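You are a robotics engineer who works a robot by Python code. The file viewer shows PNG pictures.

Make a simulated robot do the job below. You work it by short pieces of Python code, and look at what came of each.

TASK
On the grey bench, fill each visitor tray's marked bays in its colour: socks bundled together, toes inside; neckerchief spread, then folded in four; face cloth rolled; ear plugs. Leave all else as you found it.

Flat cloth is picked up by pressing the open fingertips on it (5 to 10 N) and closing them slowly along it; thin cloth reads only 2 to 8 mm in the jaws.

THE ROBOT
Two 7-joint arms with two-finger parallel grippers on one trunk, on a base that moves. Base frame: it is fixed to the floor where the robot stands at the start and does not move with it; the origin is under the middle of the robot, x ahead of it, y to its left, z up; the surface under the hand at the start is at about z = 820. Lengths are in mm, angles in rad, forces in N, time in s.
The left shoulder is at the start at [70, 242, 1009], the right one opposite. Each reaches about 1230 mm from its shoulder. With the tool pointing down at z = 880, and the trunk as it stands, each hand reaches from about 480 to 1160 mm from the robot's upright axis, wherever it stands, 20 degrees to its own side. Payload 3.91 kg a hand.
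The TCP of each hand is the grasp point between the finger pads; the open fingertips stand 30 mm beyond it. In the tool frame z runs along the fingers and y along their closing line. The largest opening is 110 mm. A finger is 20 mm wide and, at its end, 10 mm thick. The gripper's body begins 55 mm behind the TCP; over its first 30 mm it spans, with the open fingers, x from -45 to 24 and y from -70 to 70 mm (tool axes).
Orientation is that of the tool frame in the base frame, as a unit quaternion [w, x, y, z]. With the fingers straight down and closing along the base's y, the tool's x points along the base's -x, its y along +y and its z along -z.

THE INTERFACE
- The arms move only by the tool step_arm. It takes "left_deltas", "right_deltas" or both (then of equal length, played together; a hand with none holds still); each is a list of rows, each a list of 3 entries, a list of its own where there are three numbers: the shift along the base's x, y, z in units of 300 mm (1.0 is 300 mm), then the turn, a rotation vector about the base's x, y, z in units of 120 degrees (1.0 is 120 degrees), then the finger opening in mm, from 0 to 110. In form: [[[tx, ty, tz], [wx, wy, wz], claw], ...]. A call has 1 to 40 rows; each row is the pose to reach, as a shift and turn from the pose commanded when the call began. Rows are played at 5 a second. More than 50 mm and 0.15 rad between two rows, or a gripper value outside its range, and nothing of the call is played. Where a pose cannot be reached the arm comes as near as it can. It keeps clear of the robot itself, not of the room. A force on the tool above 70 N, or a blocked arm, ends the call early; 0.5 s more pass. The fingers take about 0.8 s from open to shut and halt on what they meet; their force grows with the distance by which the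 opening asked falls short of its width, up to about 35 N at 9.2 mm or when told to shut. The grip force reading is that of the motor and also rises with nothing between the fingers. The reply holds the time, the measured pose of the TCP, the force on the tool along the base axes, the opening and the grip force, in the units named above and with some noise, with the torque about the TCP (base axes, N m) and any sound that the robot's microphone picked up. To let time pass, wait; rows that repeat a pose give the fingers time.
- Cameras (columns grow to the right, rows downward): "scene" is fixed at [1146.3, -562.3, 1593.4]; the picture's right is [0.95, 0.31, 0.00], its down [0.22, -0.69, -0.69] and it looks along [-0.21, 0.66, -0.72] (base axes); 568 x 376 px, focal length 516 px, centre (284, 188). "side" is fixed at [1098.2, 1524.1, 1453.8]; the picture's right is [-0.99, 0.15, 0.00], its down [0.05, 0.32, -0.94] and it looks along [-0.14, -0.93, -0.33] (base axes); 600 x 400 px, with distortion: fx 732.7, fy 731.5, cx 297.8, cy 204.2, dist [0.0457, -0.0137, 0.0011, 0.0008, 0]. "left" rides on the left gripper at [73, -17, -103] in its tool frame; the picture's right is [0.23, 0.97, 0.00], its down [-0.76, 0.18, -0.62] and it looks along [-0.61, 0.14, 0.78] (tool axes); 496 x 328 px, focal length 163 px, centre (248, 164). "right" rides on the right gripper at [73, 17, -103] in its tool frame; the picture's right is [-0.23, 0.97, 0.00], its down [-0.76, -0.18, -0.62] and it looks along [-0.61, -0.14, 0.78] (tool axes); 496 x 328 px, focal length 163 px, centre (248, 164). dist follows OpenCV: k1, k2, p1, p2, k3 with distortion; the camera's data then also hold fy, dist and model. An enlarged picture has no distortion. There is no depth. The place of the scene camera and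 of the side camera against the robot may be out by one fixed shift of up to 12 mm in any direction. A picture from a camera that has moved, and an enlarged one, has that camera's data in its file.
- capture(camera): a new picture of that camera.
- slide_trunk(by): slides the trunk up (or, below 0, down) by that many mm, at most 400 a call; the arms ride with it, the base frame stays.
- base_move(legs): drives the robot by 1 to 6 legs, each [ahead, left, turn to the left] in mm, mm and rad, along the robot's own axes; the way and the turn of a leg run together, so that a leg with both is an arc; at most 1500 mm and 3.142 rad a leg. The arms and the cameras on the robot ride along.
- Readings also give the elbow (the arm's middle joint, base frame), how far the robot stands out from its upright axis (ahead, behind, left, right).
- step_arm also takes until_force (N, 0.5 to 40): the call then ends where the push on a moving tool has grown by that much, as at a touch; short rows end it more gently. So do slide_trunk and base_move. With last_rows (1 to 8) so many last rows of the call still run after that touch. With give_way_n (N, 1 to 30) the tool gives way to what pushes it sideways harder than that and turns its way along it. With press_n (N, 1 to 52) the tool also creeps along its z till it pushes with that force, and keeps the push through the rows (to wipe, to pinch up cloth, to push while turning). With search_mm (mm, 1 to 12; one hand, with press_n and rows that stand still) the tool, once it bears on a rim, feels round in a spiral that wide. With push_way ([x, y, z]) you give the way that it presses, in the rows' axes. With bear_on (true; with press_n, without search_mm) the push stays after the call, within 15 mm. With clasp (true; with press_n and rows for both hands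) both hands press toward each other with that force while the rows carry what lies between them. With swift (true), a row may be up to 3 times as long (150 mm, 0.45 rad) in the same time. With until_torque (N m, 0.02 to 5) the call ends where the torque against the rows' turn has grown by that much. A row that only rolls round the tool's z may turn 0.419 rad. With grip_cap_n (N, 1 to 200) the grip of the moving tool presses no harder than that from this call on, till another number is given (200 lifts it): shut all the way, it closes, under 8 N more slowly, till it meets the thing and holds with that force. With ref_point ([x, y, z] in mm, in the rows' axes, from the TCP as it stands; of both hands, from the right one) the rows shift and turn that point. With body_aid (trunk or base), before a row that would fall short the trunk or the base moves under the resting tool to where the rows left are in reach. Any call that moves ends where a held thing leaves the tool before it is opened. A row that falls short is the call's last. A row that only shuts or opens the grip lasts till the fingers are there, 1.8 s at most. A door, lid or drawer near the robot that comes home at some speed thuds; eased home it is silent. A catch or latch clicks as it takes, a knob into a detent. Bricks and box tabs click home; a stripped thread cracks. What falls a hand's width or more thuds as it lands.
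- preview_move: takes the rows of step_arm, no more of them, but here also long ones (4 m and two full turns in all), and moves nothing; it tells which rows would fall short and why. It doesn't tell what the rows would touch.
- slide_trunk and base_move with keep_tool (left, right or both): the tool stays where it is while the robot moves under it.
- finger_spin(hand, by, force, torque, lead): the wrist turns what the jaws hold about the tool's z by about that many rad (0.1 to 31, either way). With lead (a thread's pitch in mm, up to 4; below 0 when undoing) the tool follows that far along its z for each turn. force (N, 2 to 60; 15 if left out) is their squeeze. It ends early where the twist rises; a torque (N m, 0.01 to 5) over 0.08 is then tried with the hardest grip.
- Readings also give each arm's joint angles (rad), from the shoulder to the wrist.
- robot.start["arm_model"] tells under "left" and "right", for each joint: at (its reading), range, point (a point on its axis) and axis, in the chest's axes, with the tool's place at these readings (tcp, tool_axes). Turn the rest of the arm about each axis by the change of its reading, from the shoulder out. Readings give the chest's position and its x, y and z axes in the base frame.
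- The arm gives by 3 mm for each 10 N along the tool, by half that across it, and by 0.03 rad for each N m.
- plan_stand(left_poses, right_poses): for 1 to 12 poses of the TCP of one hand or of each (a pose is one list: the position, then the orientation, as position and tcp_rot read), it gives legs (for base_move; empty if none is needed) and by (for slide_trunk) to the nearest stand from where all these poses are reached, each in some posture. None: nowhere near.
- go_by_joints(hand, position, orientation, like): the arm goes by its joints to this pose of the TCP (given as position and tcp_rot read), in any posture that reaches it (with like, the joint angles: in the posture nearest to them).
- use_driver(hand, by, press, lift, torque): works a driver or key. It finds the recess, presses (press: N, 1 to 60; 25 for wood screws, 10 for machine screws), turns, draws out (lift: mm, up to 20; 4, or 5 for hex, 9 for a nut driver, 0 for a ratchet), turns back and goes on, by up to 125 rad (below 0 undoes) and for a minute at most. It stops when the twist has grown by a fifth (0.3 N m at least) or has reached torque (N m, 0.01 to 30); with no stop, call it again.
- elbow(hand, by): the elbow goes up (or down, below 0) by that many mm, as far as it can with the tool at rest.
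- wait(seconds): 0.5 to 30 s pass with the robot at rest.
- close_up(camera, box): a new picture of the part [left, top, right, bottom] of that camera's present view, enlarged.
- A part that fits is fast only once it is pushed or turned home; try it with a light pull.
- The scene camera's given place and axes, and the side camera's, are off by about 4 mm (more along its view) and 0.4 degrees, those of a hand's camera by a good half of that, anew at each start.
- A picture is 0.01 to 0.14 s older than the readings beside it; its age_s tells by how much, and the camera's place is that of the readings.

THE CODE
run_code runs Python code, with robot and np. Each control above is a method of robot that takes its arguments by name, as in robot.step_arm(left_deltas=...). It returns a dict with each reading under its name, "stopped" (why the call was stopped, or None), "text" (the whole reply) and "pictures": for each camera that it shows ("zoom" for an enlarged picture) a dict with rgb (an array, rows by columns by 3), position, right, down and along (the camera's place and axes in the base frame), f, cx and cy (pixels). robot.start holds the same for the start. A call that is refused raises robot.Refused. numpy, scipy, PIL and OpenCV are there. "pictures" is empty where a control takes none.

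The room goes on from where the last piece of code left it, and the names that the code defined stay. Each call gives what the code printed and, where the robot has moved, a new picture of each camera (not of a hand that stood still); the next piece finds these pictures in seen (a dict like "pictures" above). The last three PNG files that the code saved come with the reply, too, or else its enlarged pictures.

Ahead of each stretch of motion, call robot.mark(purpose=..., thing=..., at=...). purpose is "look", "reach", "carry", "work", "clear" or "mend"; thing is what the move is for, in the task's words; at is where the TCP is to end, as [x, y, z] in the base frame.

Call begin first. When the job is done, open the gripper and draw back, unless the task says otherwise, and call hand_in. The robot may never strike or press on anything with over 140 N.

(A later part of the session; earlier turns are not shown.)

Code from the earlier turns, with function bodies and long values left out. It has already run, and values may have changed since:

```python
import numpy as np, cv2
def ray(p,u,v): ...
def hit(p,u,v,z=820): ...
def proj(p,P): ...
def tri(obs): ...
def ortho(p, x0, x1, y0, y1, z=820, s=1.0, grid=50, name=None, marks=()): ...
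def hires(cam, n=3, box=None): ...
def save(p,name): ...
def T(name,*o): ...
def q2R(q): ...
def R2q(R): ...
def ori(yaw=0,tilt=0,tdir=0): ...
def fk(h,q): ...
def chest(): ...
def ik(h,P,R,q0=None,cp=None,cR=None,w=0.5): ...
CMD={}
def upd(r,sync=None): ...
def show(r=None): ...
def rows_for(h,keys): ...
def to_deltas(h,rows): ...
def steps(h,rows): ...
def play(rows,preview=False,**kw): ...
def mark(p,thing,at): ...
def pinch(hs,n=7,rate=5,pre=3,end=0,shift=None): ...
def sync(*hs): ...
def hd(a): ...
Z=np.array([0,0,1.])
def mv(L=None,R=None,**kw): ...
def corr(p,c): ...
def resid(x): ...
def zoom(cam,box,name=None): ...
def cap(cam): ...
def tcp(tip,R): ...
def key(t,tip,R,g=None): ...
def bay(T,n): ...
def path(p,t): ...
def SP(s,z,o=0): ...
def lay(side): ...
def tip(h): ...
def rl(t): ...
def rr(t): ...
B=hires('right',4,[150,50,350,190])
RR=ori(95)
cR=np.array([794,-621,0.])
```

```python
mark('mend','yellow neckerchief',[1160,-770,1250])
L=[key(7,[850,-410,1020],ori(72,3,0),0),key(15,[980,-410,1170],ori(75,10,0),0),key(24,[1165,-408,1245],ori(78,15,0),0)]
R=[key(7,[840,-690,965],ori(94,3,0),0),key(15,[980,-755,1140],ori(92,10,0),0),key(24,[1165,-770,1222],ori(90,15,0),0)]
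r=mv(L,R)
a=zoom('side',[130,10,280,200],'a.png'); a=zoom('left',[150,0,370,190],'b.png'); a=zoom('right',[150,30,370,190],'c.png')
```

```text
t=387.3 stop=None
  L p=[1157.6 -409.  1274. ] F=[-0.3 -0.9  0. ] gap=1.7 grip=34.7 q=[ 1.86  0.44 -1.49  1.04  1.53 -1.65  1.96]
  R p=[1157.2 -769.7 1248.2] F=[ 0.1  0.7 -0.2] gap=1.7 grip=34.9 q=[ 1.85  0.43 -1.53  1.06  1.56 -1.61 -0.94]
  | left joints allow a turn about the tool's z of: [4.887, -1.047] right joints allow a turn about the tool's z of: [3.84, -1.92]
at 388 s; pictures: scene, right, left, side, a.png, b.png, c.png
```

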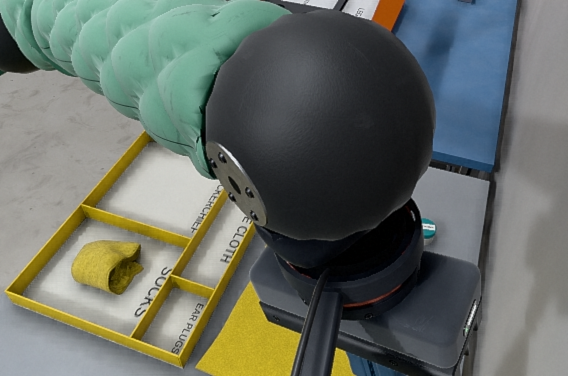

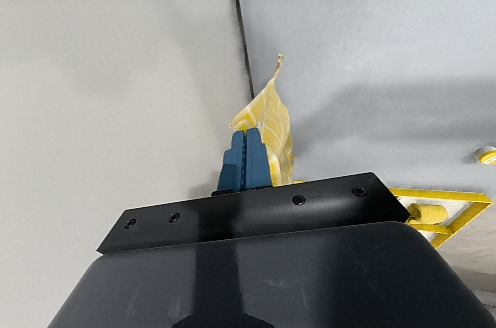

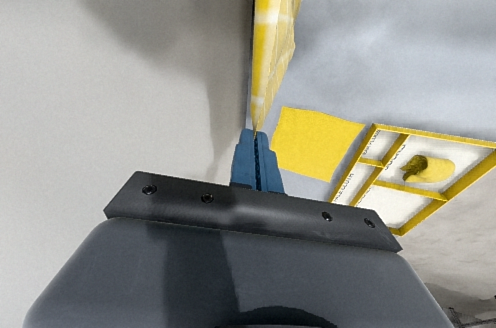

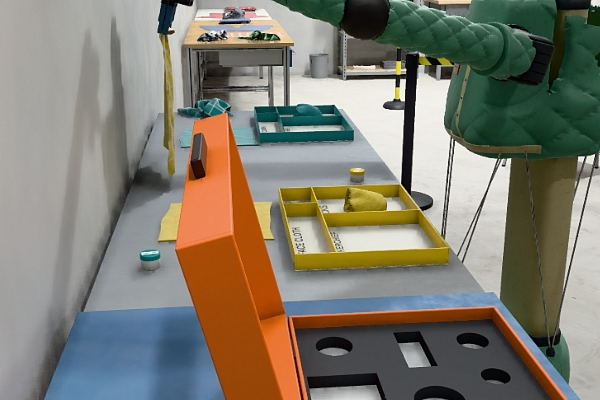

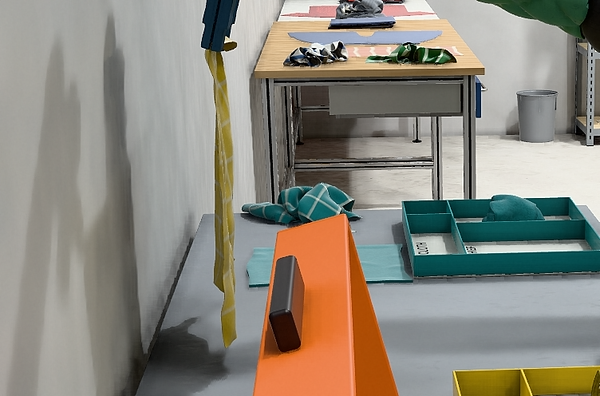

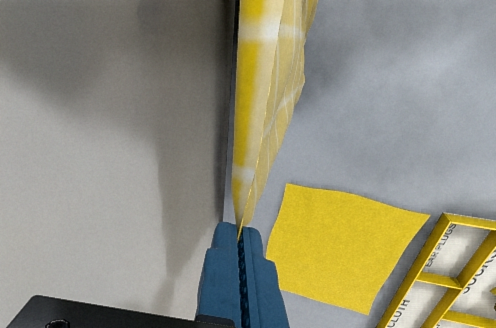

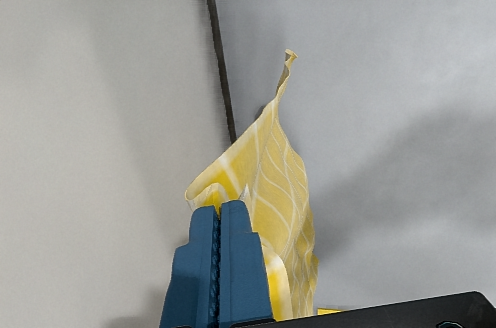

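```python
mark('mend','yellow neckerchief',[765,-770,855])
pts=[(4,1160,1212),(7,1128,1188),(11,1052,1120),(16,930,1003),(21,822,898),(25,765,845),(28,750,829)]
def lay(y,yaw,dx,dz):
    K=[]
    for t,x,z in pts:
        f=t/28; K.append(key(t,[x+dx*f**2,y,z+dz*(1-f**2)],ori(yaw,15+5*f,0),0))
    return K
r=mv(lay(-409,76,0,0),lay(-769,90,24,-24))
A=hires('left',2,[0,0,400,220]); B=hires('right',2,[0,0,400,220]); C=hires('side',4,[150,135,330,215])
ia=ortho(A,700,1200,-840,-340,z=822,s=1.4); ib=ortho(B,700,1200,-840,-340,z=822,s=1.4); ic=ortho(C,700,1200,-840,-340,z=822,s=1.4)
save(np.hstack([ia,ib]),'a.png'); save(ic,'b.png'); save(C,'c.png')
```

```text
t=394.4 stop=None
  L p=[ 739.6 -409.6  857.9] F=[ 0.6 -0.5  0.5] gap=1.7 grip=35.4 q=[ 1.44  0.96 -1.74  2.32  0.98 -1.37  2.77]
  R p=[ 762.8 -768.2  855.1] F=[0.2 1.  2.4] gap=1.7 grip=35.3 q=[ 1.49  0.9  -1.78  2.26  1.   -1.34 -0.12]
  | left joints allow a turn about the tool's z of: [6.109, -0.349] right joints allow a turn about the tool's z of: [3.316, -3.142]
at 394 s; pictures: scene, right, left, side, a.png, b.png, c.png
```

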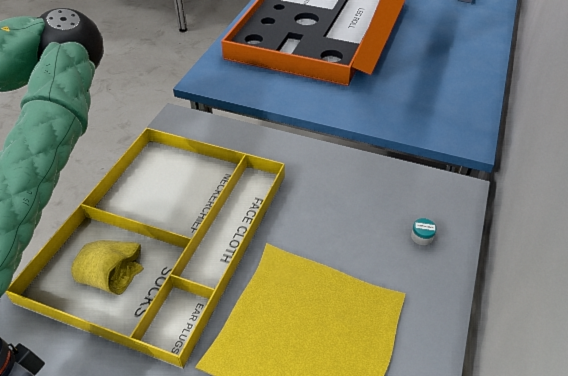

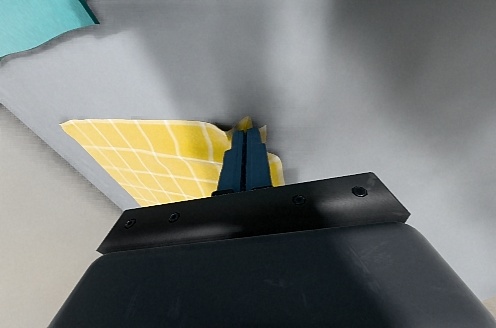

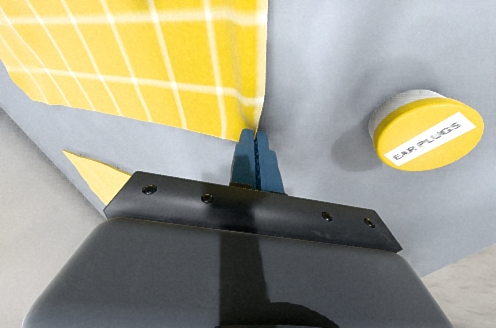

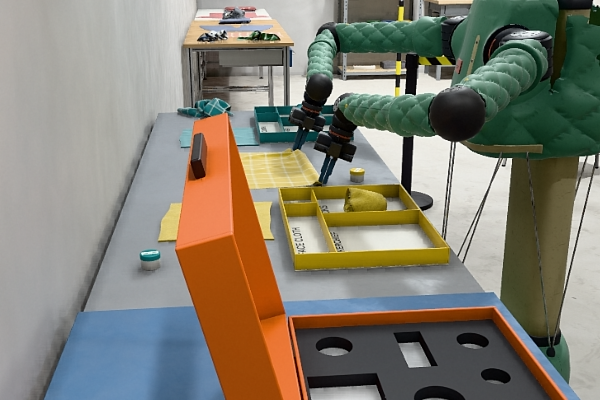

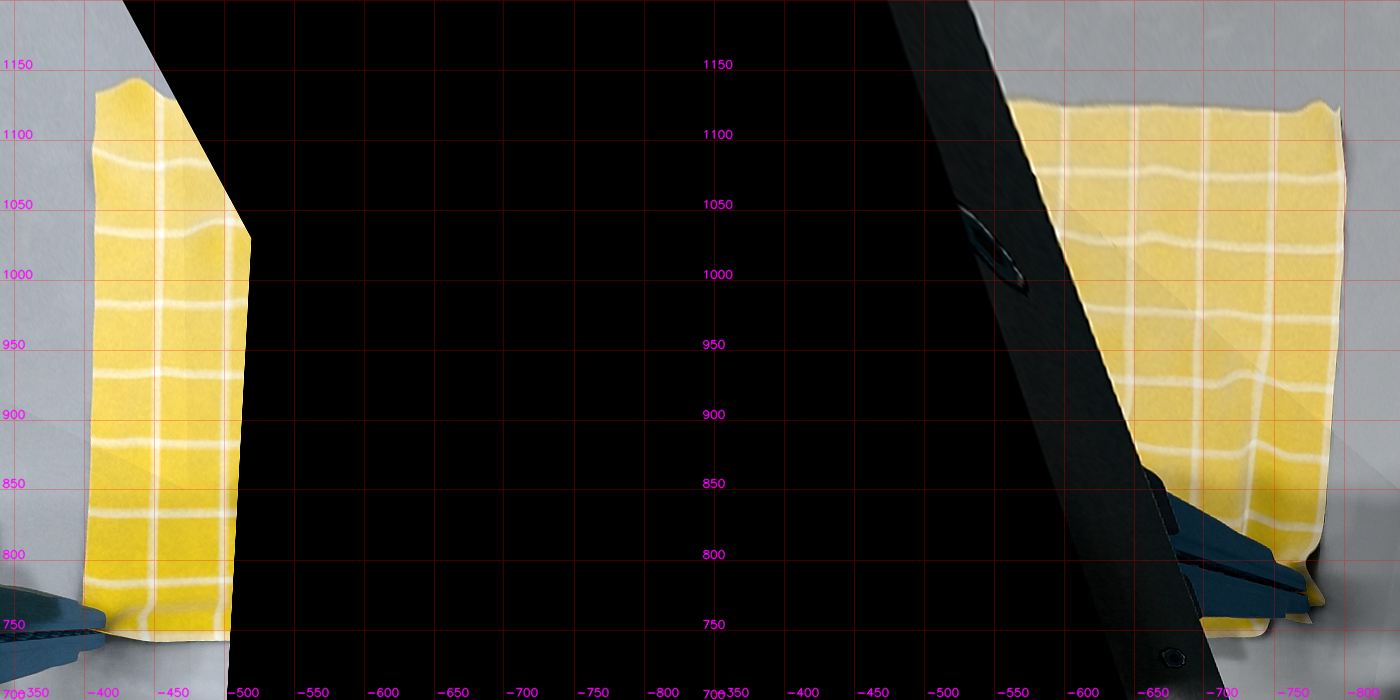

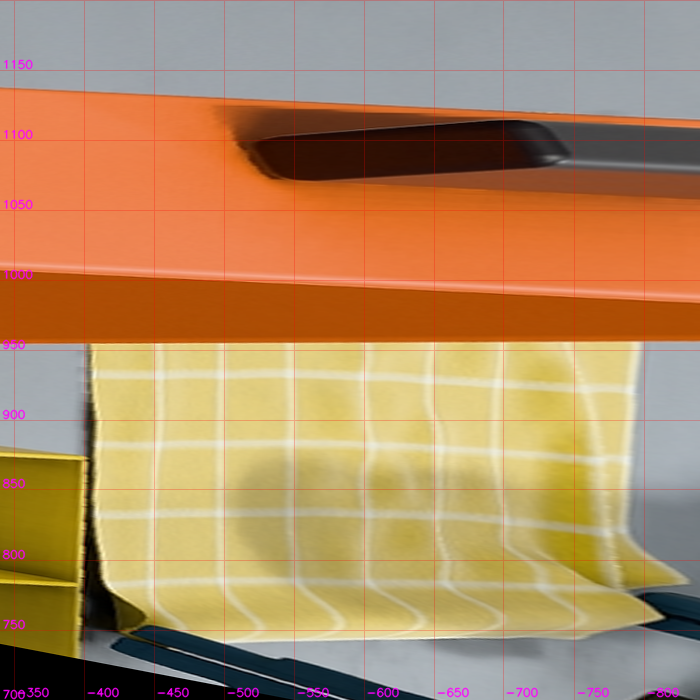

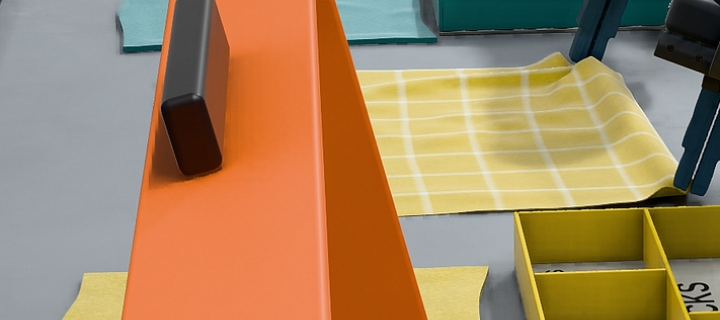

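```python
mark('work','yellow neckerchief',[1075,-779,858])
def o2(yaw,t): return ori(yaw,abs(t),0 if t>=0 else 180)
L=[key(4,[785,-410,875],o2(78,16),0),key(9,[855,-412,945],o2(80,8),0),key(14,[930,-414,985],o2(82,0),0),key(19,[1005,-416,935],o2(84,-10),0),key(24,[1070,-417,870],o2(86,-18),0),key(28,[1104,-418,834],o2(86,-20),0)]
R=[key(4,[803,-770,868],o2(90,16),0),key(9,[862,-772,925],o2(90,8),0),key(14,[925,-774,958],o2(90,0),0),key(19,[985,-776,918],o2(90,-10),0),key(24,[1040,-778,864],o2(90,-18),0),key(28,[1067,-779,836],o2(90,-20),0)]
mv(L,R,preview=True)
r=mv(L,R)
A=hires('left',2,[100,0,496,220]); B=hires('right',2,[100,0,496,220])
ia=ortho(A,900,1180,-560,-370,z=823,s=2.5,grid=20); ib=ortho(B,900,1180,-830,-640,z=823,s=2.5,grid=20)
save(np.hstack([ia,ib]),'a.png'); save(A,'b.png'); save(B,'c.png')
```

```text
left rows 28 max step 21.9 0.037
right rows 28 max step 18.3 0.037
every row is in reach
t=400.6 stop=None
  L p=[1113.9 -419.   862.7] F=[-0.2 -0.6  0.4] gap=1.7 grip=35.0 q=[ 1.47  0.36 -1.63  0.88  1.72 -1.73  2.04]
  R p=[1076.7 -778.8  861.3] F=[-0.1  0.6 -0.4] gap=1.7 grip=34.9 q=[ 1.5   0.43 -1.68  1.05  1.77 -1.69 -0.96]
  | left joints allow a turn about the tool's z of: [4.887, -1.047] right joints allow a turn about the tool's z of: [4.014, -1.92]
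at 401 s; pictures: scene, right, left, side, a.png, b.png, c.png
```

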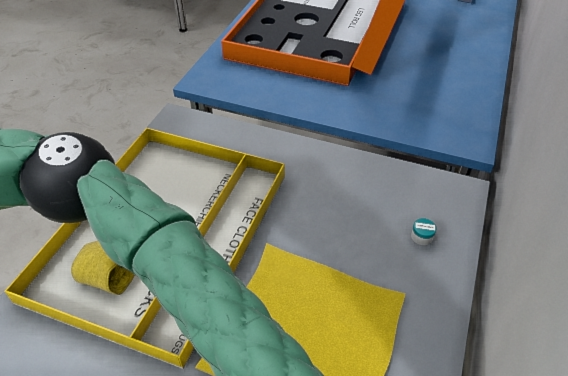

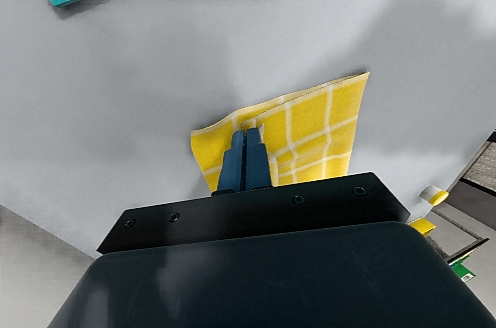

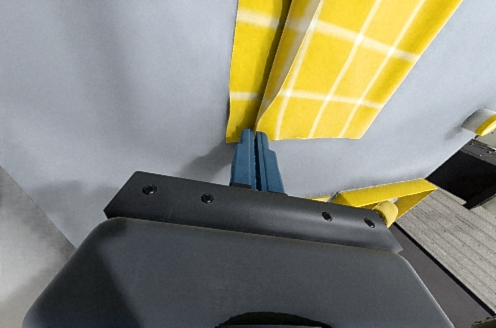

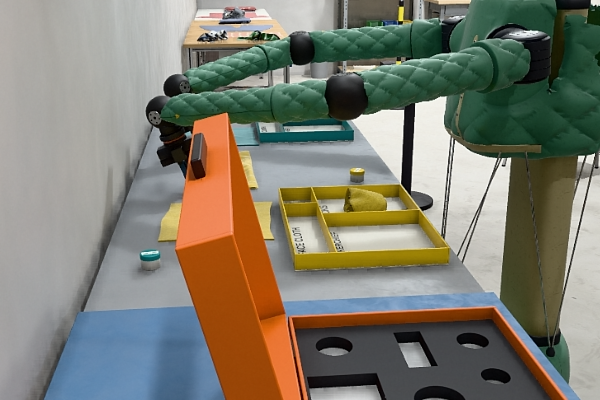

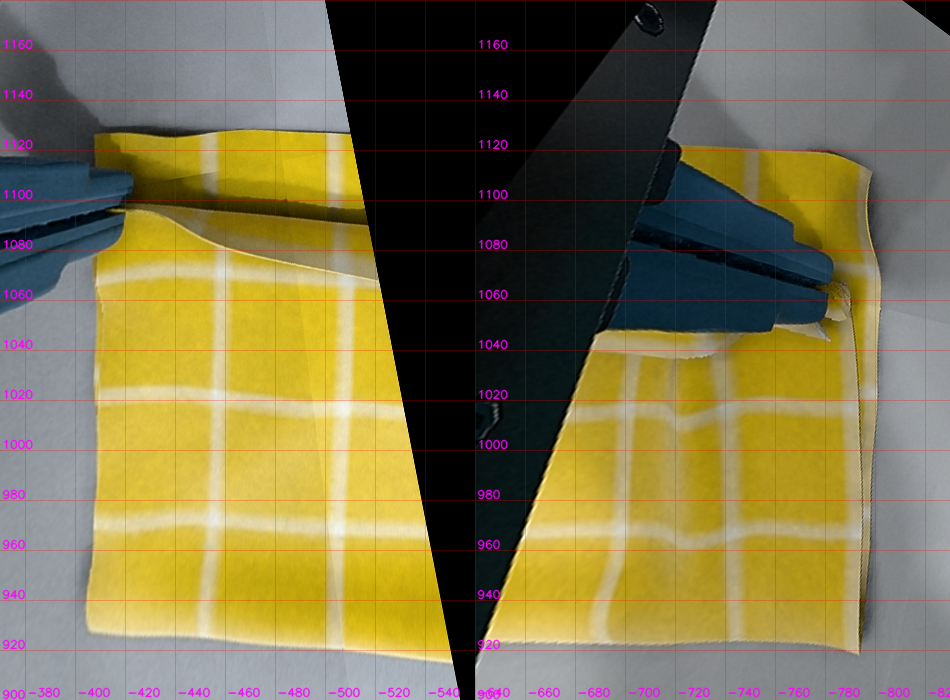

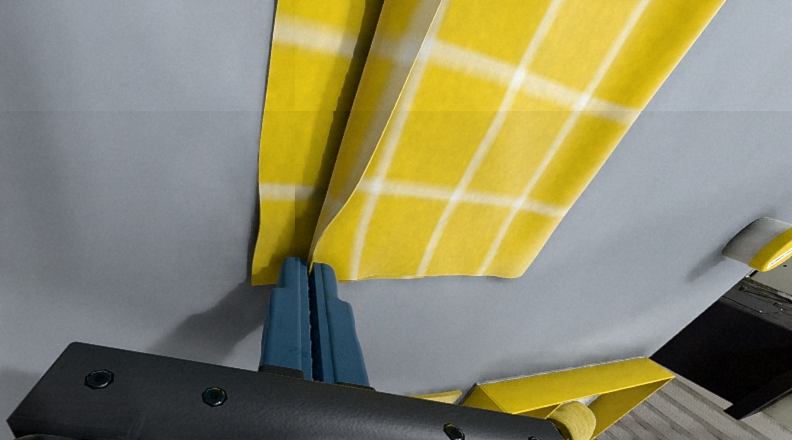

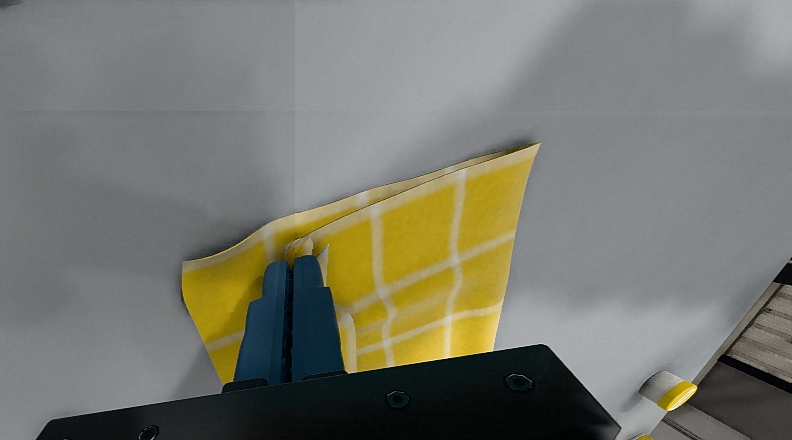

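```python
L=[key(2,[1104,-418,833],o2(86,-18),16),key(8,[1122,-418,834],o2(86,-8),24)]
R=[key(2,[1068,-779,836],o2(90,-18),16),key(8,[1102,-779,836],o2(90,-8),26)]
r=mv(L,R)
A=hires('left',2,[100,0,496,220]); B=hires('right',2,[100,0,496,220])
save(A,'b.png'); save(B,'c.png')
```

```text
t=403.2 stop=None
  L p=[1125.9 -419.   863.9] F=[0.  0.6 0.2] gap=24.0 grip=0.0 q=[ 1.5   0.42 -1.65  1.02  1.64 -1.55  2.1 ]
  R p=[1106.1 -778.8  862.3] F=[-0.1 -0.2 -0.2] gap=24.5 grip=0.0 q=[ 1.52  0.45 -1.7   1.09  1.67 -1.52 -0.94]
  | left joints allow a turn about the tool's z of: [5.061, -0.873] right joints allow a turn about the tool's z of: [4.014, -1.92]
at 403 s; pictures: scene, right, left, side, b.png, c.png
```

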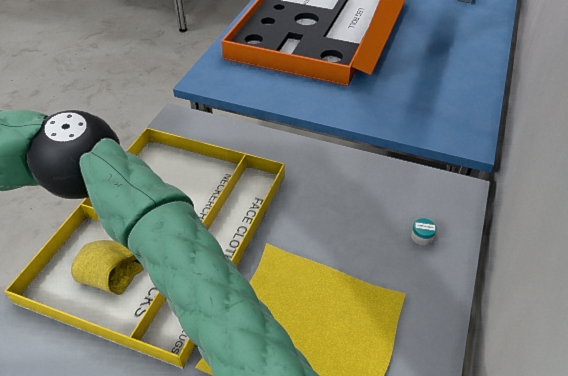

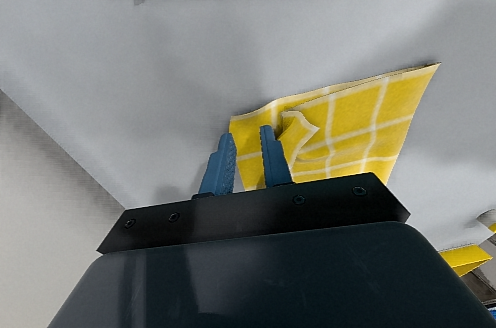

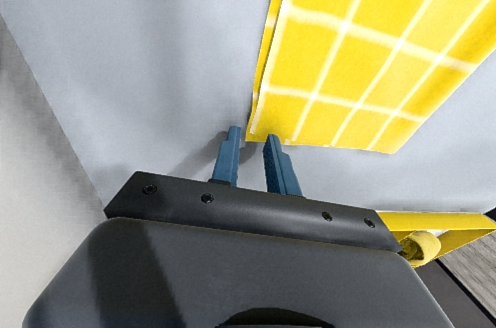

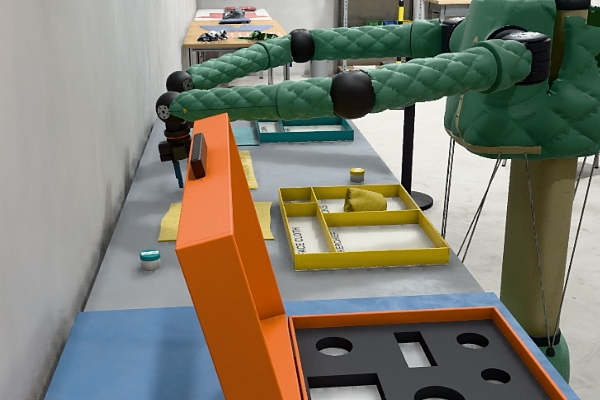

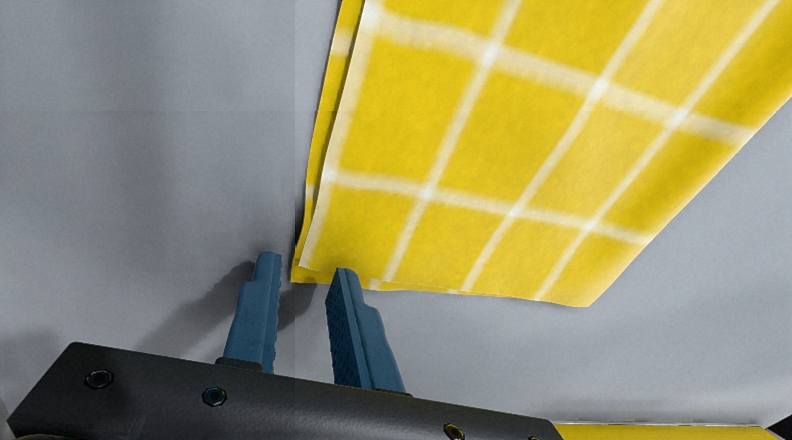

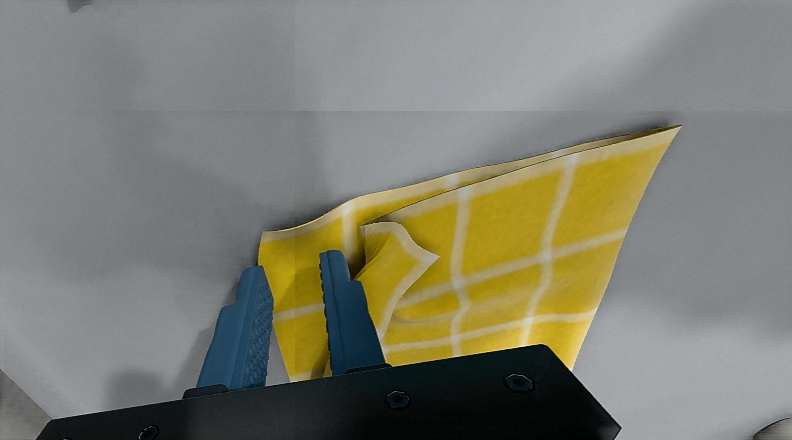

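```python
B=hires('right',5,[210,80,350,190]); save(B,'a.png'); ortho(B,980,1150,-830,-680,z=828,s=5,grid=20,name='b.png')
```

```text
at 403 s; pictures: a.png, b.png
```

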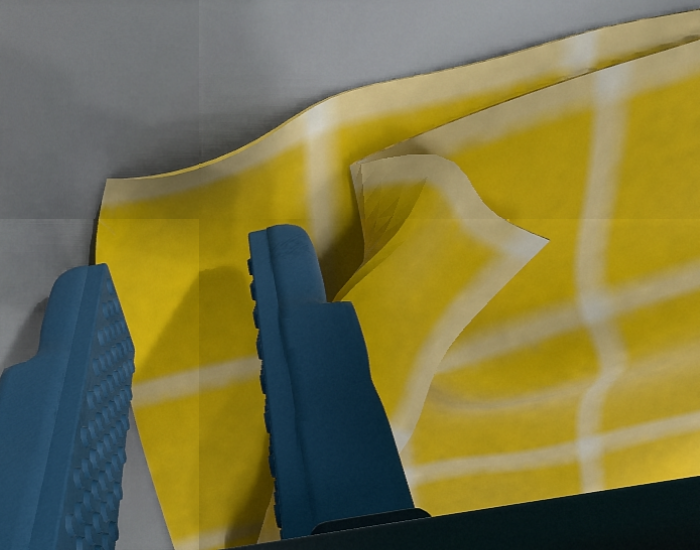

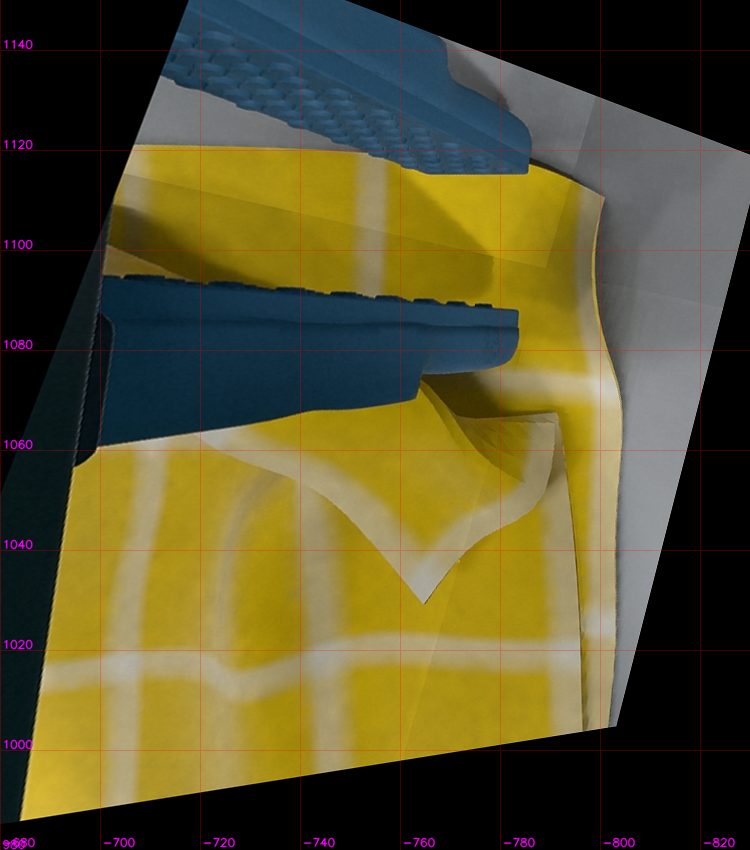

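```python
B1=B
sync()
mark('mend','yellow neckerchief corner',[1110,-785,856])
tr=tip('right'); tl=tip('left')
r=mv([key(4,tl+[4,0,35],CMD['left'][1],24),key(12,[1030,-440,930],ori(50),36)],[key(4,tr+[-4,0,30],o2(90,-6),20),key(12,[1005,-757,850],ori(80),0)])
B=hires('right',5,[170,80,310,190]); save(B,'a.png')
```

```text
t=406.3 stop=None
  L p=[1030.2 -440.3  959.3] F=[-0.1  0.5  0.2] gap=37.2 grip=0.1 q=[ 1.58  0.6  -1.62  1.48  1.57 -1.52  1.75]
  R p=[1004.8 -757.3  880.5] F=[ 0.  -0.2  0. ] gap=0.0 grip=27.1 q=[ 1.54  0.62 -1.71  1.53  1.55 -1.41 -0.49]
  | left joints allow a turn about the tool's z of: [4.712, -1.222] right joints allow a turn about the tool's z of: [3.491, -2.443]
at 406 s; pictures: scene, right, left, side, a.png
```

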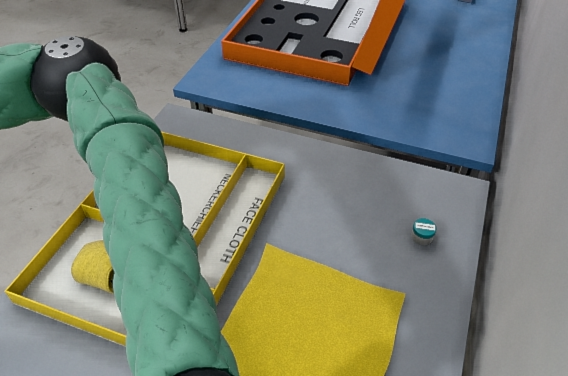

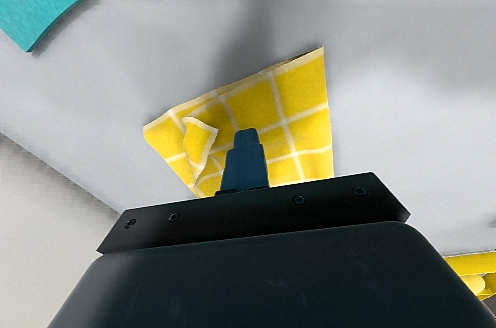

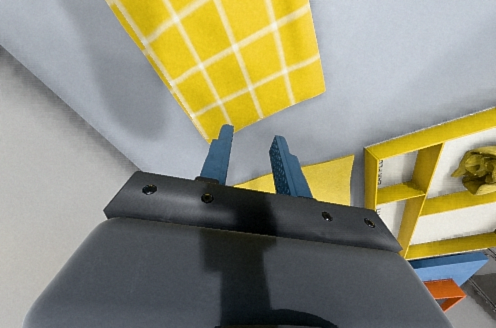

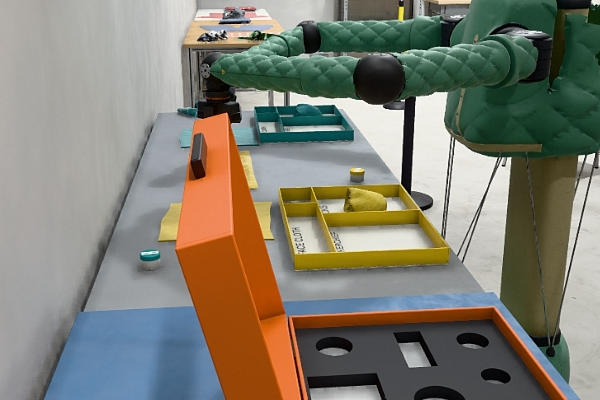

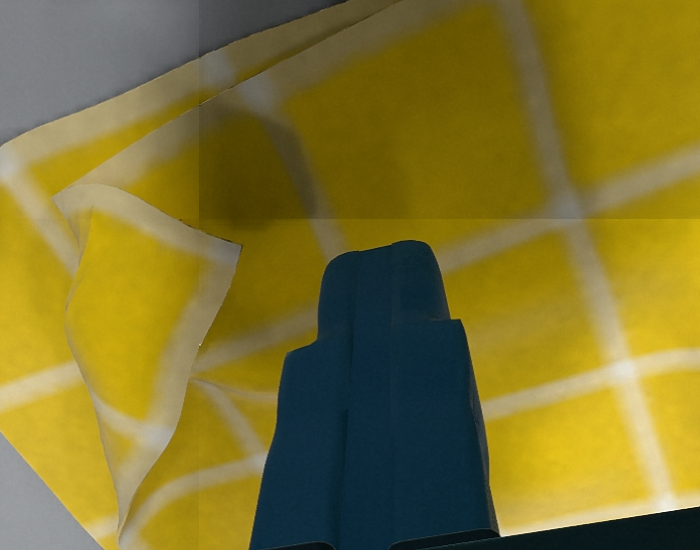

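```python
Pf,res=tri([(B1,549,239),(B,242,245)]); print(Pf,res)
sync('right')
zb=max(824.5,min(Pf[2]-6,829)); print(zb)
RR=ori(80)
r=mv(R=[key(4,[1010,-760,zb+1],RR,0),key(9,[1050,-769,zb],RR,0),key(16,[1112,-783,zb+3],RR,0),key(19,[1128,-786,850],RR,0)])
B=hires('right',2,[100,0,496,220]); save(B,'a.png')
```

```text
[1032.   -768.34  833.17] [np.float64(0.0047428900812222525), np.float64(0.00474289008124753)]
827.1678656988431
t=410.6 stop=None
  L p=[1030.2 -439.5  959.9] F=[0.1 0.8 0.2] gap=37.2 grip=0.0 q=[ 1.59  0.6  -1.62  1.48  1.58 -1.52  1.75]
  R p=[1127.5 -785.7  879.5] F=[-0.3 -0.5 -0.3] gap=0.0 grip=27.5 q=[ 1.53  0.47 -1.69  1.12  1.59 -1.42 -0.76]
  | right joints allow a turn about the tool's z of: [3.665, -2.094]
at 411 s; pictures: scene, right, side, a.png
```

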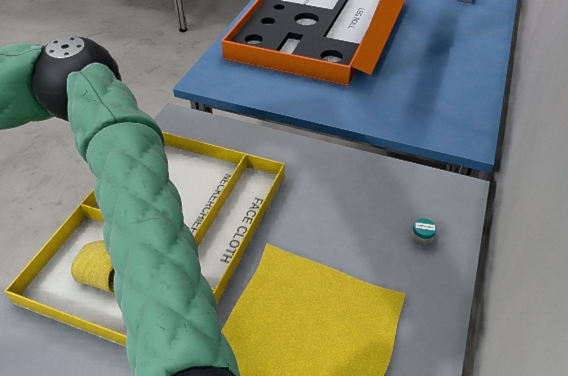

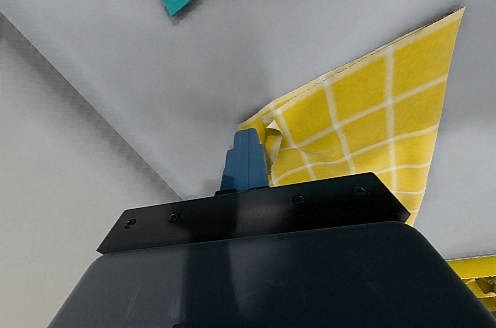

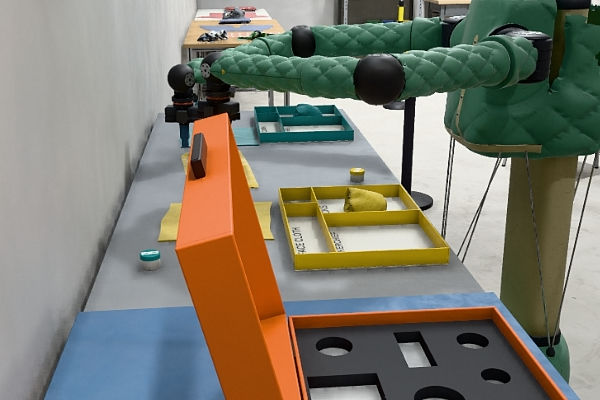

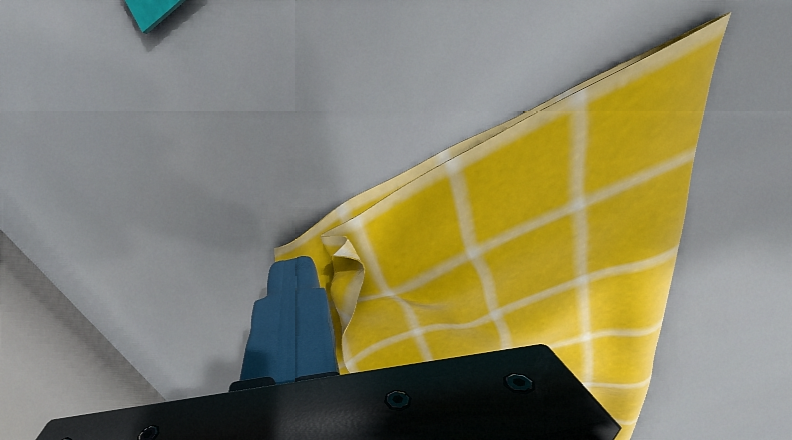

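```python
B2=hires('right',6,[220,90,320,190]); save(B2,'a.png'); ortho(B,880,1180,-860,-660,z=824,s=3,grid=20,name='b.png')
C=hires('side',6,[160,135,220,185]); save(C,'c.png')
```

```text
at 411 s; pictures: a.png, b.png, c.png
```

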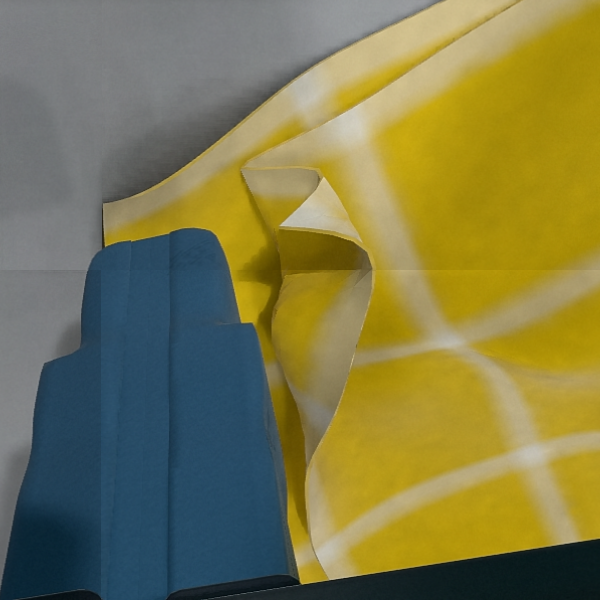

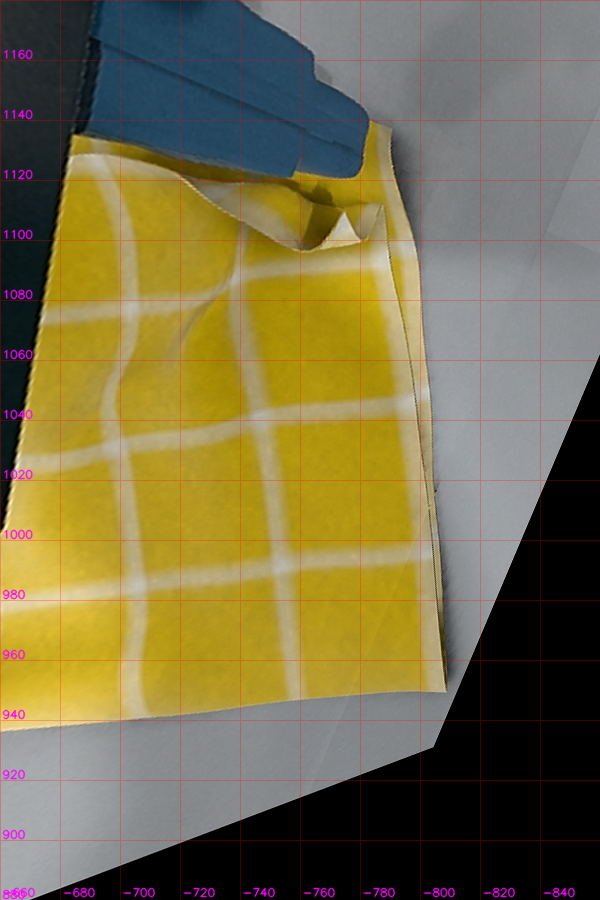

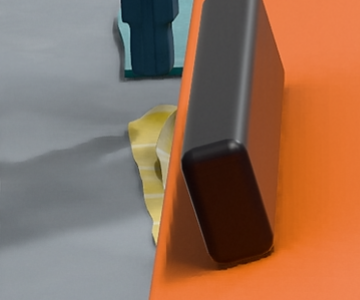

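```python
sync('right')
RR=ori(85)
r=mv(R=[key(4,[1100,-775,862],RR,0),key(8,[1080,-771,842],RR,0),key(12,[1102,-771,834],RR,0),key(16,[1120,-772,827],RR,0),key(19,[1127,-773,820.5],RR,0),key(21,[1127,-773,820.5],RR,0)])
mark('reach','yellow neckerchief',[1120,-598,851])
L=[key(20,[925,-590,930],ori(0),40)]
R=[key(5,[1130,-770,865],RR,10),key(20,[1125,-600,930],ori(180),40)]
r=mv(L,R)
A=hires('left',2,[0,0,496,220]); B=hires('right',2,[0,0,496,220])
ia=ortho(A,880,1180,-840,-360,z=823,s=2.5,grid=20,name='a.png'); ib=ortho(B,880,1180,-840,-360,z=823,s=2.5,grid=20,name='b.png'); save(B,'c.png')
```

```text
t=415.0 stop=None
  L p=[1030.1 -439.3  960. ] F=[0.  0.5 0.3] gap=37.2 grip=0.0 q=[ 1.59  0.6  -1.62  1.48  1.58 -1.52  1.75]
  R p=[1127.4 -773.   851.8] F=[-0.6 -0.4  1.9] gap=0.0 grip=27.3 q=[ 1.5   0.45 -1.69  1.1   1.57 -1.4  -0.83]
  | right joints allow a turn about the tool's z of: [3.84, -2.094]
t=420.2 stop=None
  L p=[ 924.9 -589.4  960.2] F=[0.3 0.5 0.2] gap=40.1 grip=0.0 q=[ 1.58  0.48 -1.61  1.69  1.57 -1.52  1.2 ]
  R p=[1125.2 -599.2  959.7] F=[-0.3 -0.2  0. ] gap=40.1 grip=0.1 q=[ 1.59  0.23 -1.63  1.02  1.6  -1.52 -2.35]
  | left joints allow a turn about the tool's z of: [4.189, -1.745] right joints allow a turn about the tool's z of: [5.411, -0.524]
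at 420 s; pictures: scene, right, left, side, a.png, b.png, c.png
```

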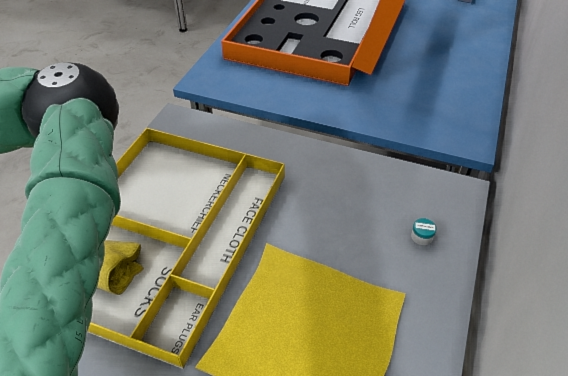

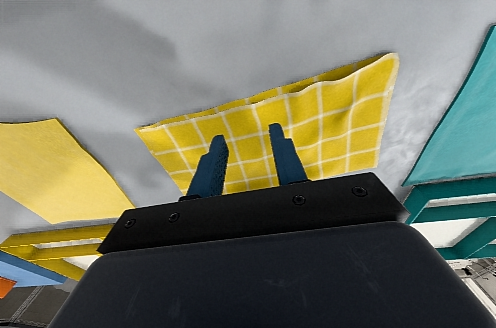

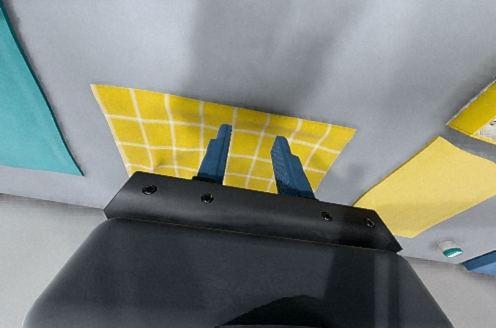

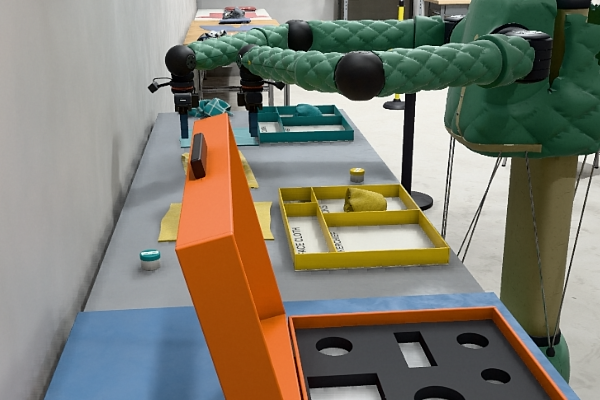

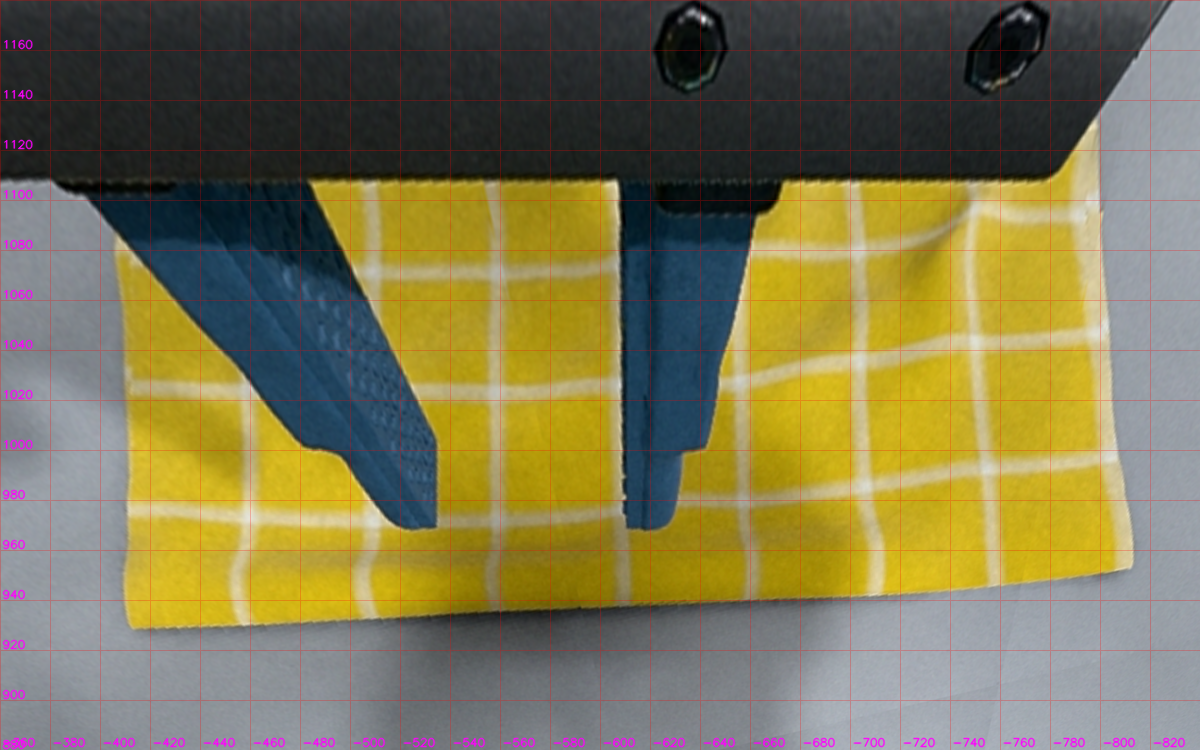

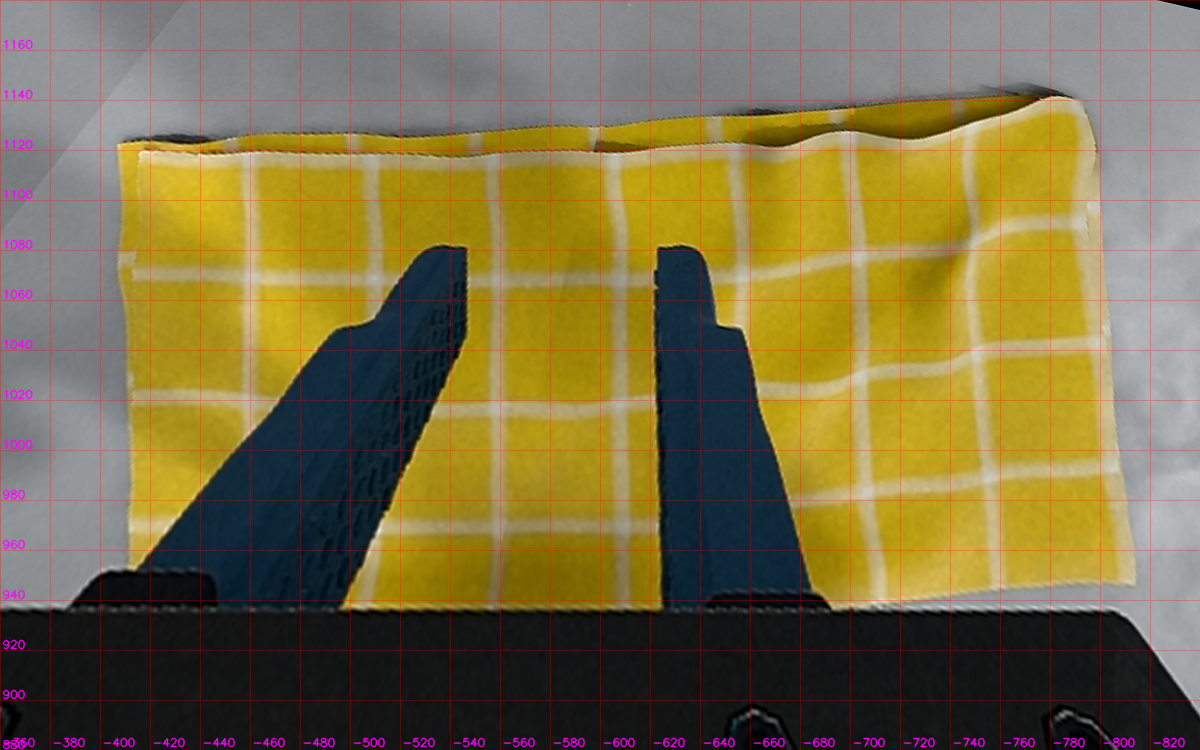

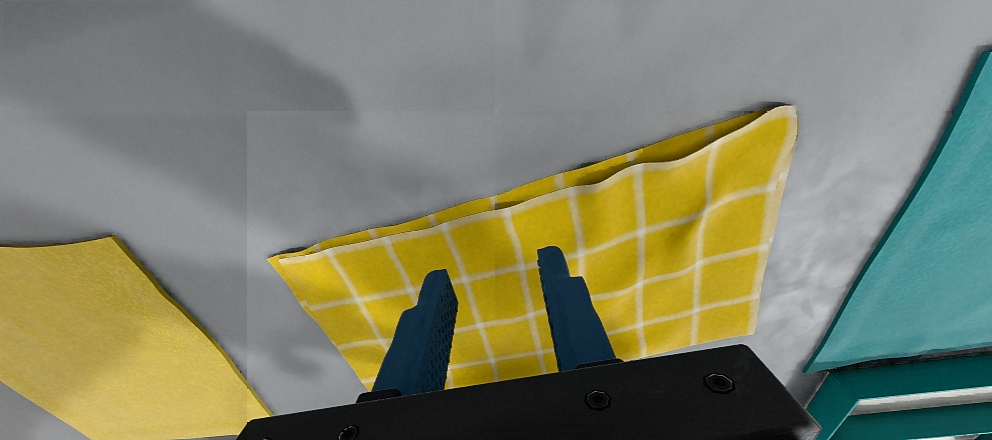

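```python
sync()
RL=ori(2,4,2); RR=ori(183,7,183)
cL=np.array([946,-611,0.]); cR=np.array([1123,-601.5,0.])
L=[key(7,cL+Z*848,RL,40),key(11,cL+Z*824,RL,40)]
R=[key(7,cR+Z*845,RR,40),key(11,cR+Z*824,RR,40)]
r=mv(L,R)
a=zoom('right',[190,85,310,165],'a.png')
r=pinch(['left','right'],n=9,rate=4,pre=4,shift={'left':[1.5,0,0],'right':[-1.5,0,0]})
a=zoom('right',[205,100,285,155],'b.png'); a=zoom('left',[205,100,285,155],'c.png')
```

```text
t=422.6 stop=None
  L p=[ 943.7 -611.   853.4] F=[0.4 0.5 0.2] gap=40.1 grip=0.1 q=[ 1.49  0.43 -1.69  1.62  1.41 -1.4   1.25]
  R p=[1127.  -601.7  854. ] F=[-0.3 -0.3  0.2] gap=40.1 grip=0.1 q=[ 1.48  0.16 -1.66  0.87  1.64 -1.52 -2.5 ]
  | left joints allow a turn about the tool's z of: [4.189, -1.745] right joints allow a turn about the tool's z of: [5.585, -0.349]
t=436.6 stop=None
  L p=[ 946.1 -611.5  851.9] F=[-0.7  0.8  8.3] gap=2.9 grip=30.7 q=[ 1.48  0.43 -1.68  1.61  1.4  -1.4   1.25]
  R p=[1125.3 -601.6  851.6] F=[-0.5 -1.3  9.1] gap=1.9 grip=34.9 q=[ 1.47  0.16 -1.64  0.86  1.62 -1.53 -2.5 ]
  | left joints allow a turn about the tool's z of: [4.189, -1.745] right joints allow a turn about the tool's z of: [5.585, -0.349]
at 437 s; pictures: scene, right, left, side, a.png, b.png, c.png
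```

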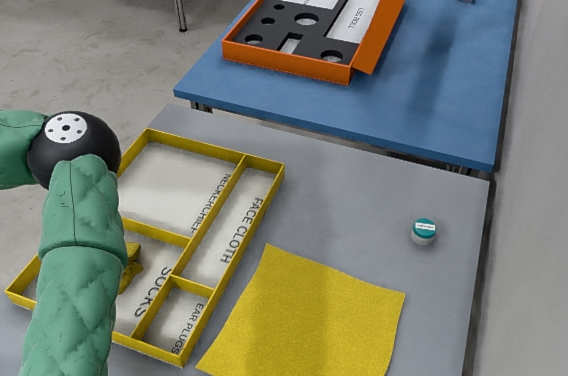

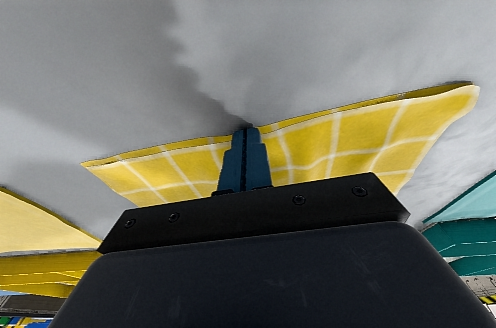

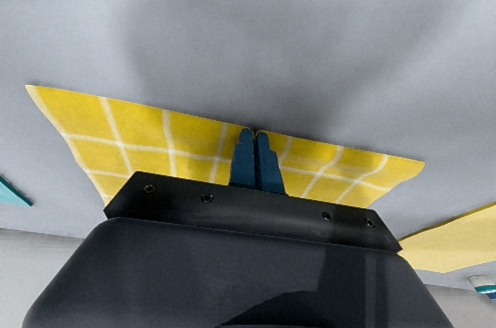

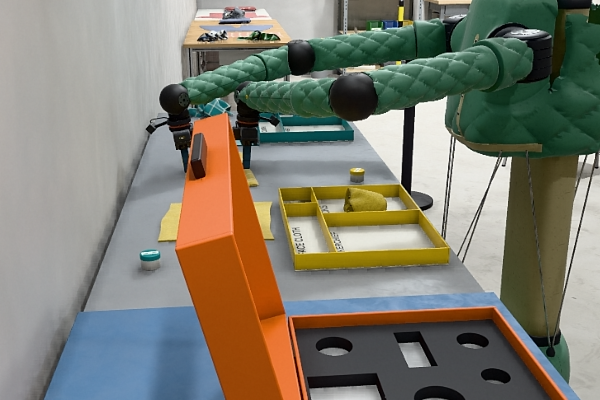

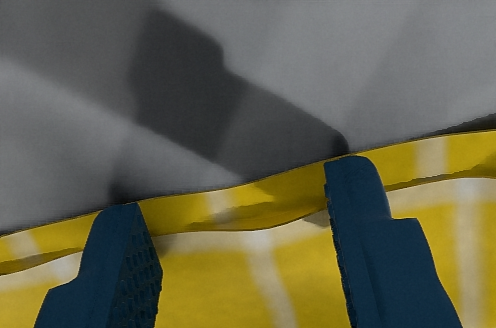

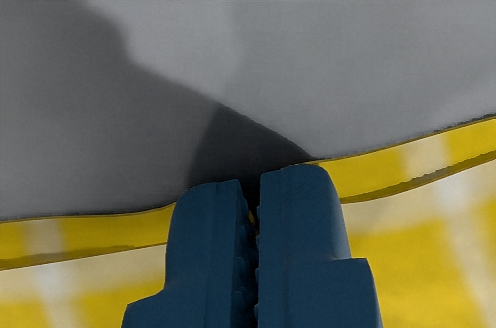

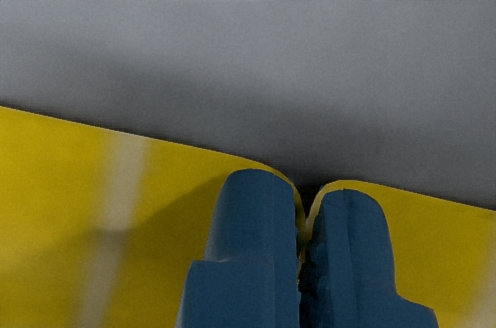

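```python
tl=tip('left'); tr=tip('right')
mark('work','yellow neckerchief',[1125,-602,1115])
r=mv([key(12,tl+[0,0,125],RL,0)],[key(12,tr+[0,0,125],RR,0)])
a=zoom('right',[150,50,350,190],'a.png'); a=zoom('right',[205,95,285,150],'b.png'); a=zoom('side',[160,100,280,190],'c.png')
```

```text
t=439.3 stop=None
  L p=[ 946.4 -611.2  973.3] F=[ 0.5  0.5 -0.3] gap=2.9 grip=30.7 q=[ 1.6   0.44 -1.6   1.65  1.52 -1.52  1.25]
  R p=[1125.1 -601.1  972.6] F=[-0.4 -0.6 -0.2] gap=1.9 grip=34.8 q=[ 1.59  0.19 -1.6   0.92  1.67 -1.65 -2.46]
  | left joints allow a turn about the tool's z of: [4.189, -1.745] right joints allow a turn about the tool's z of: [5.411, -0.349]
at 439 s; pictures: scene, right, left, side, a.png, b.png, c.png
```

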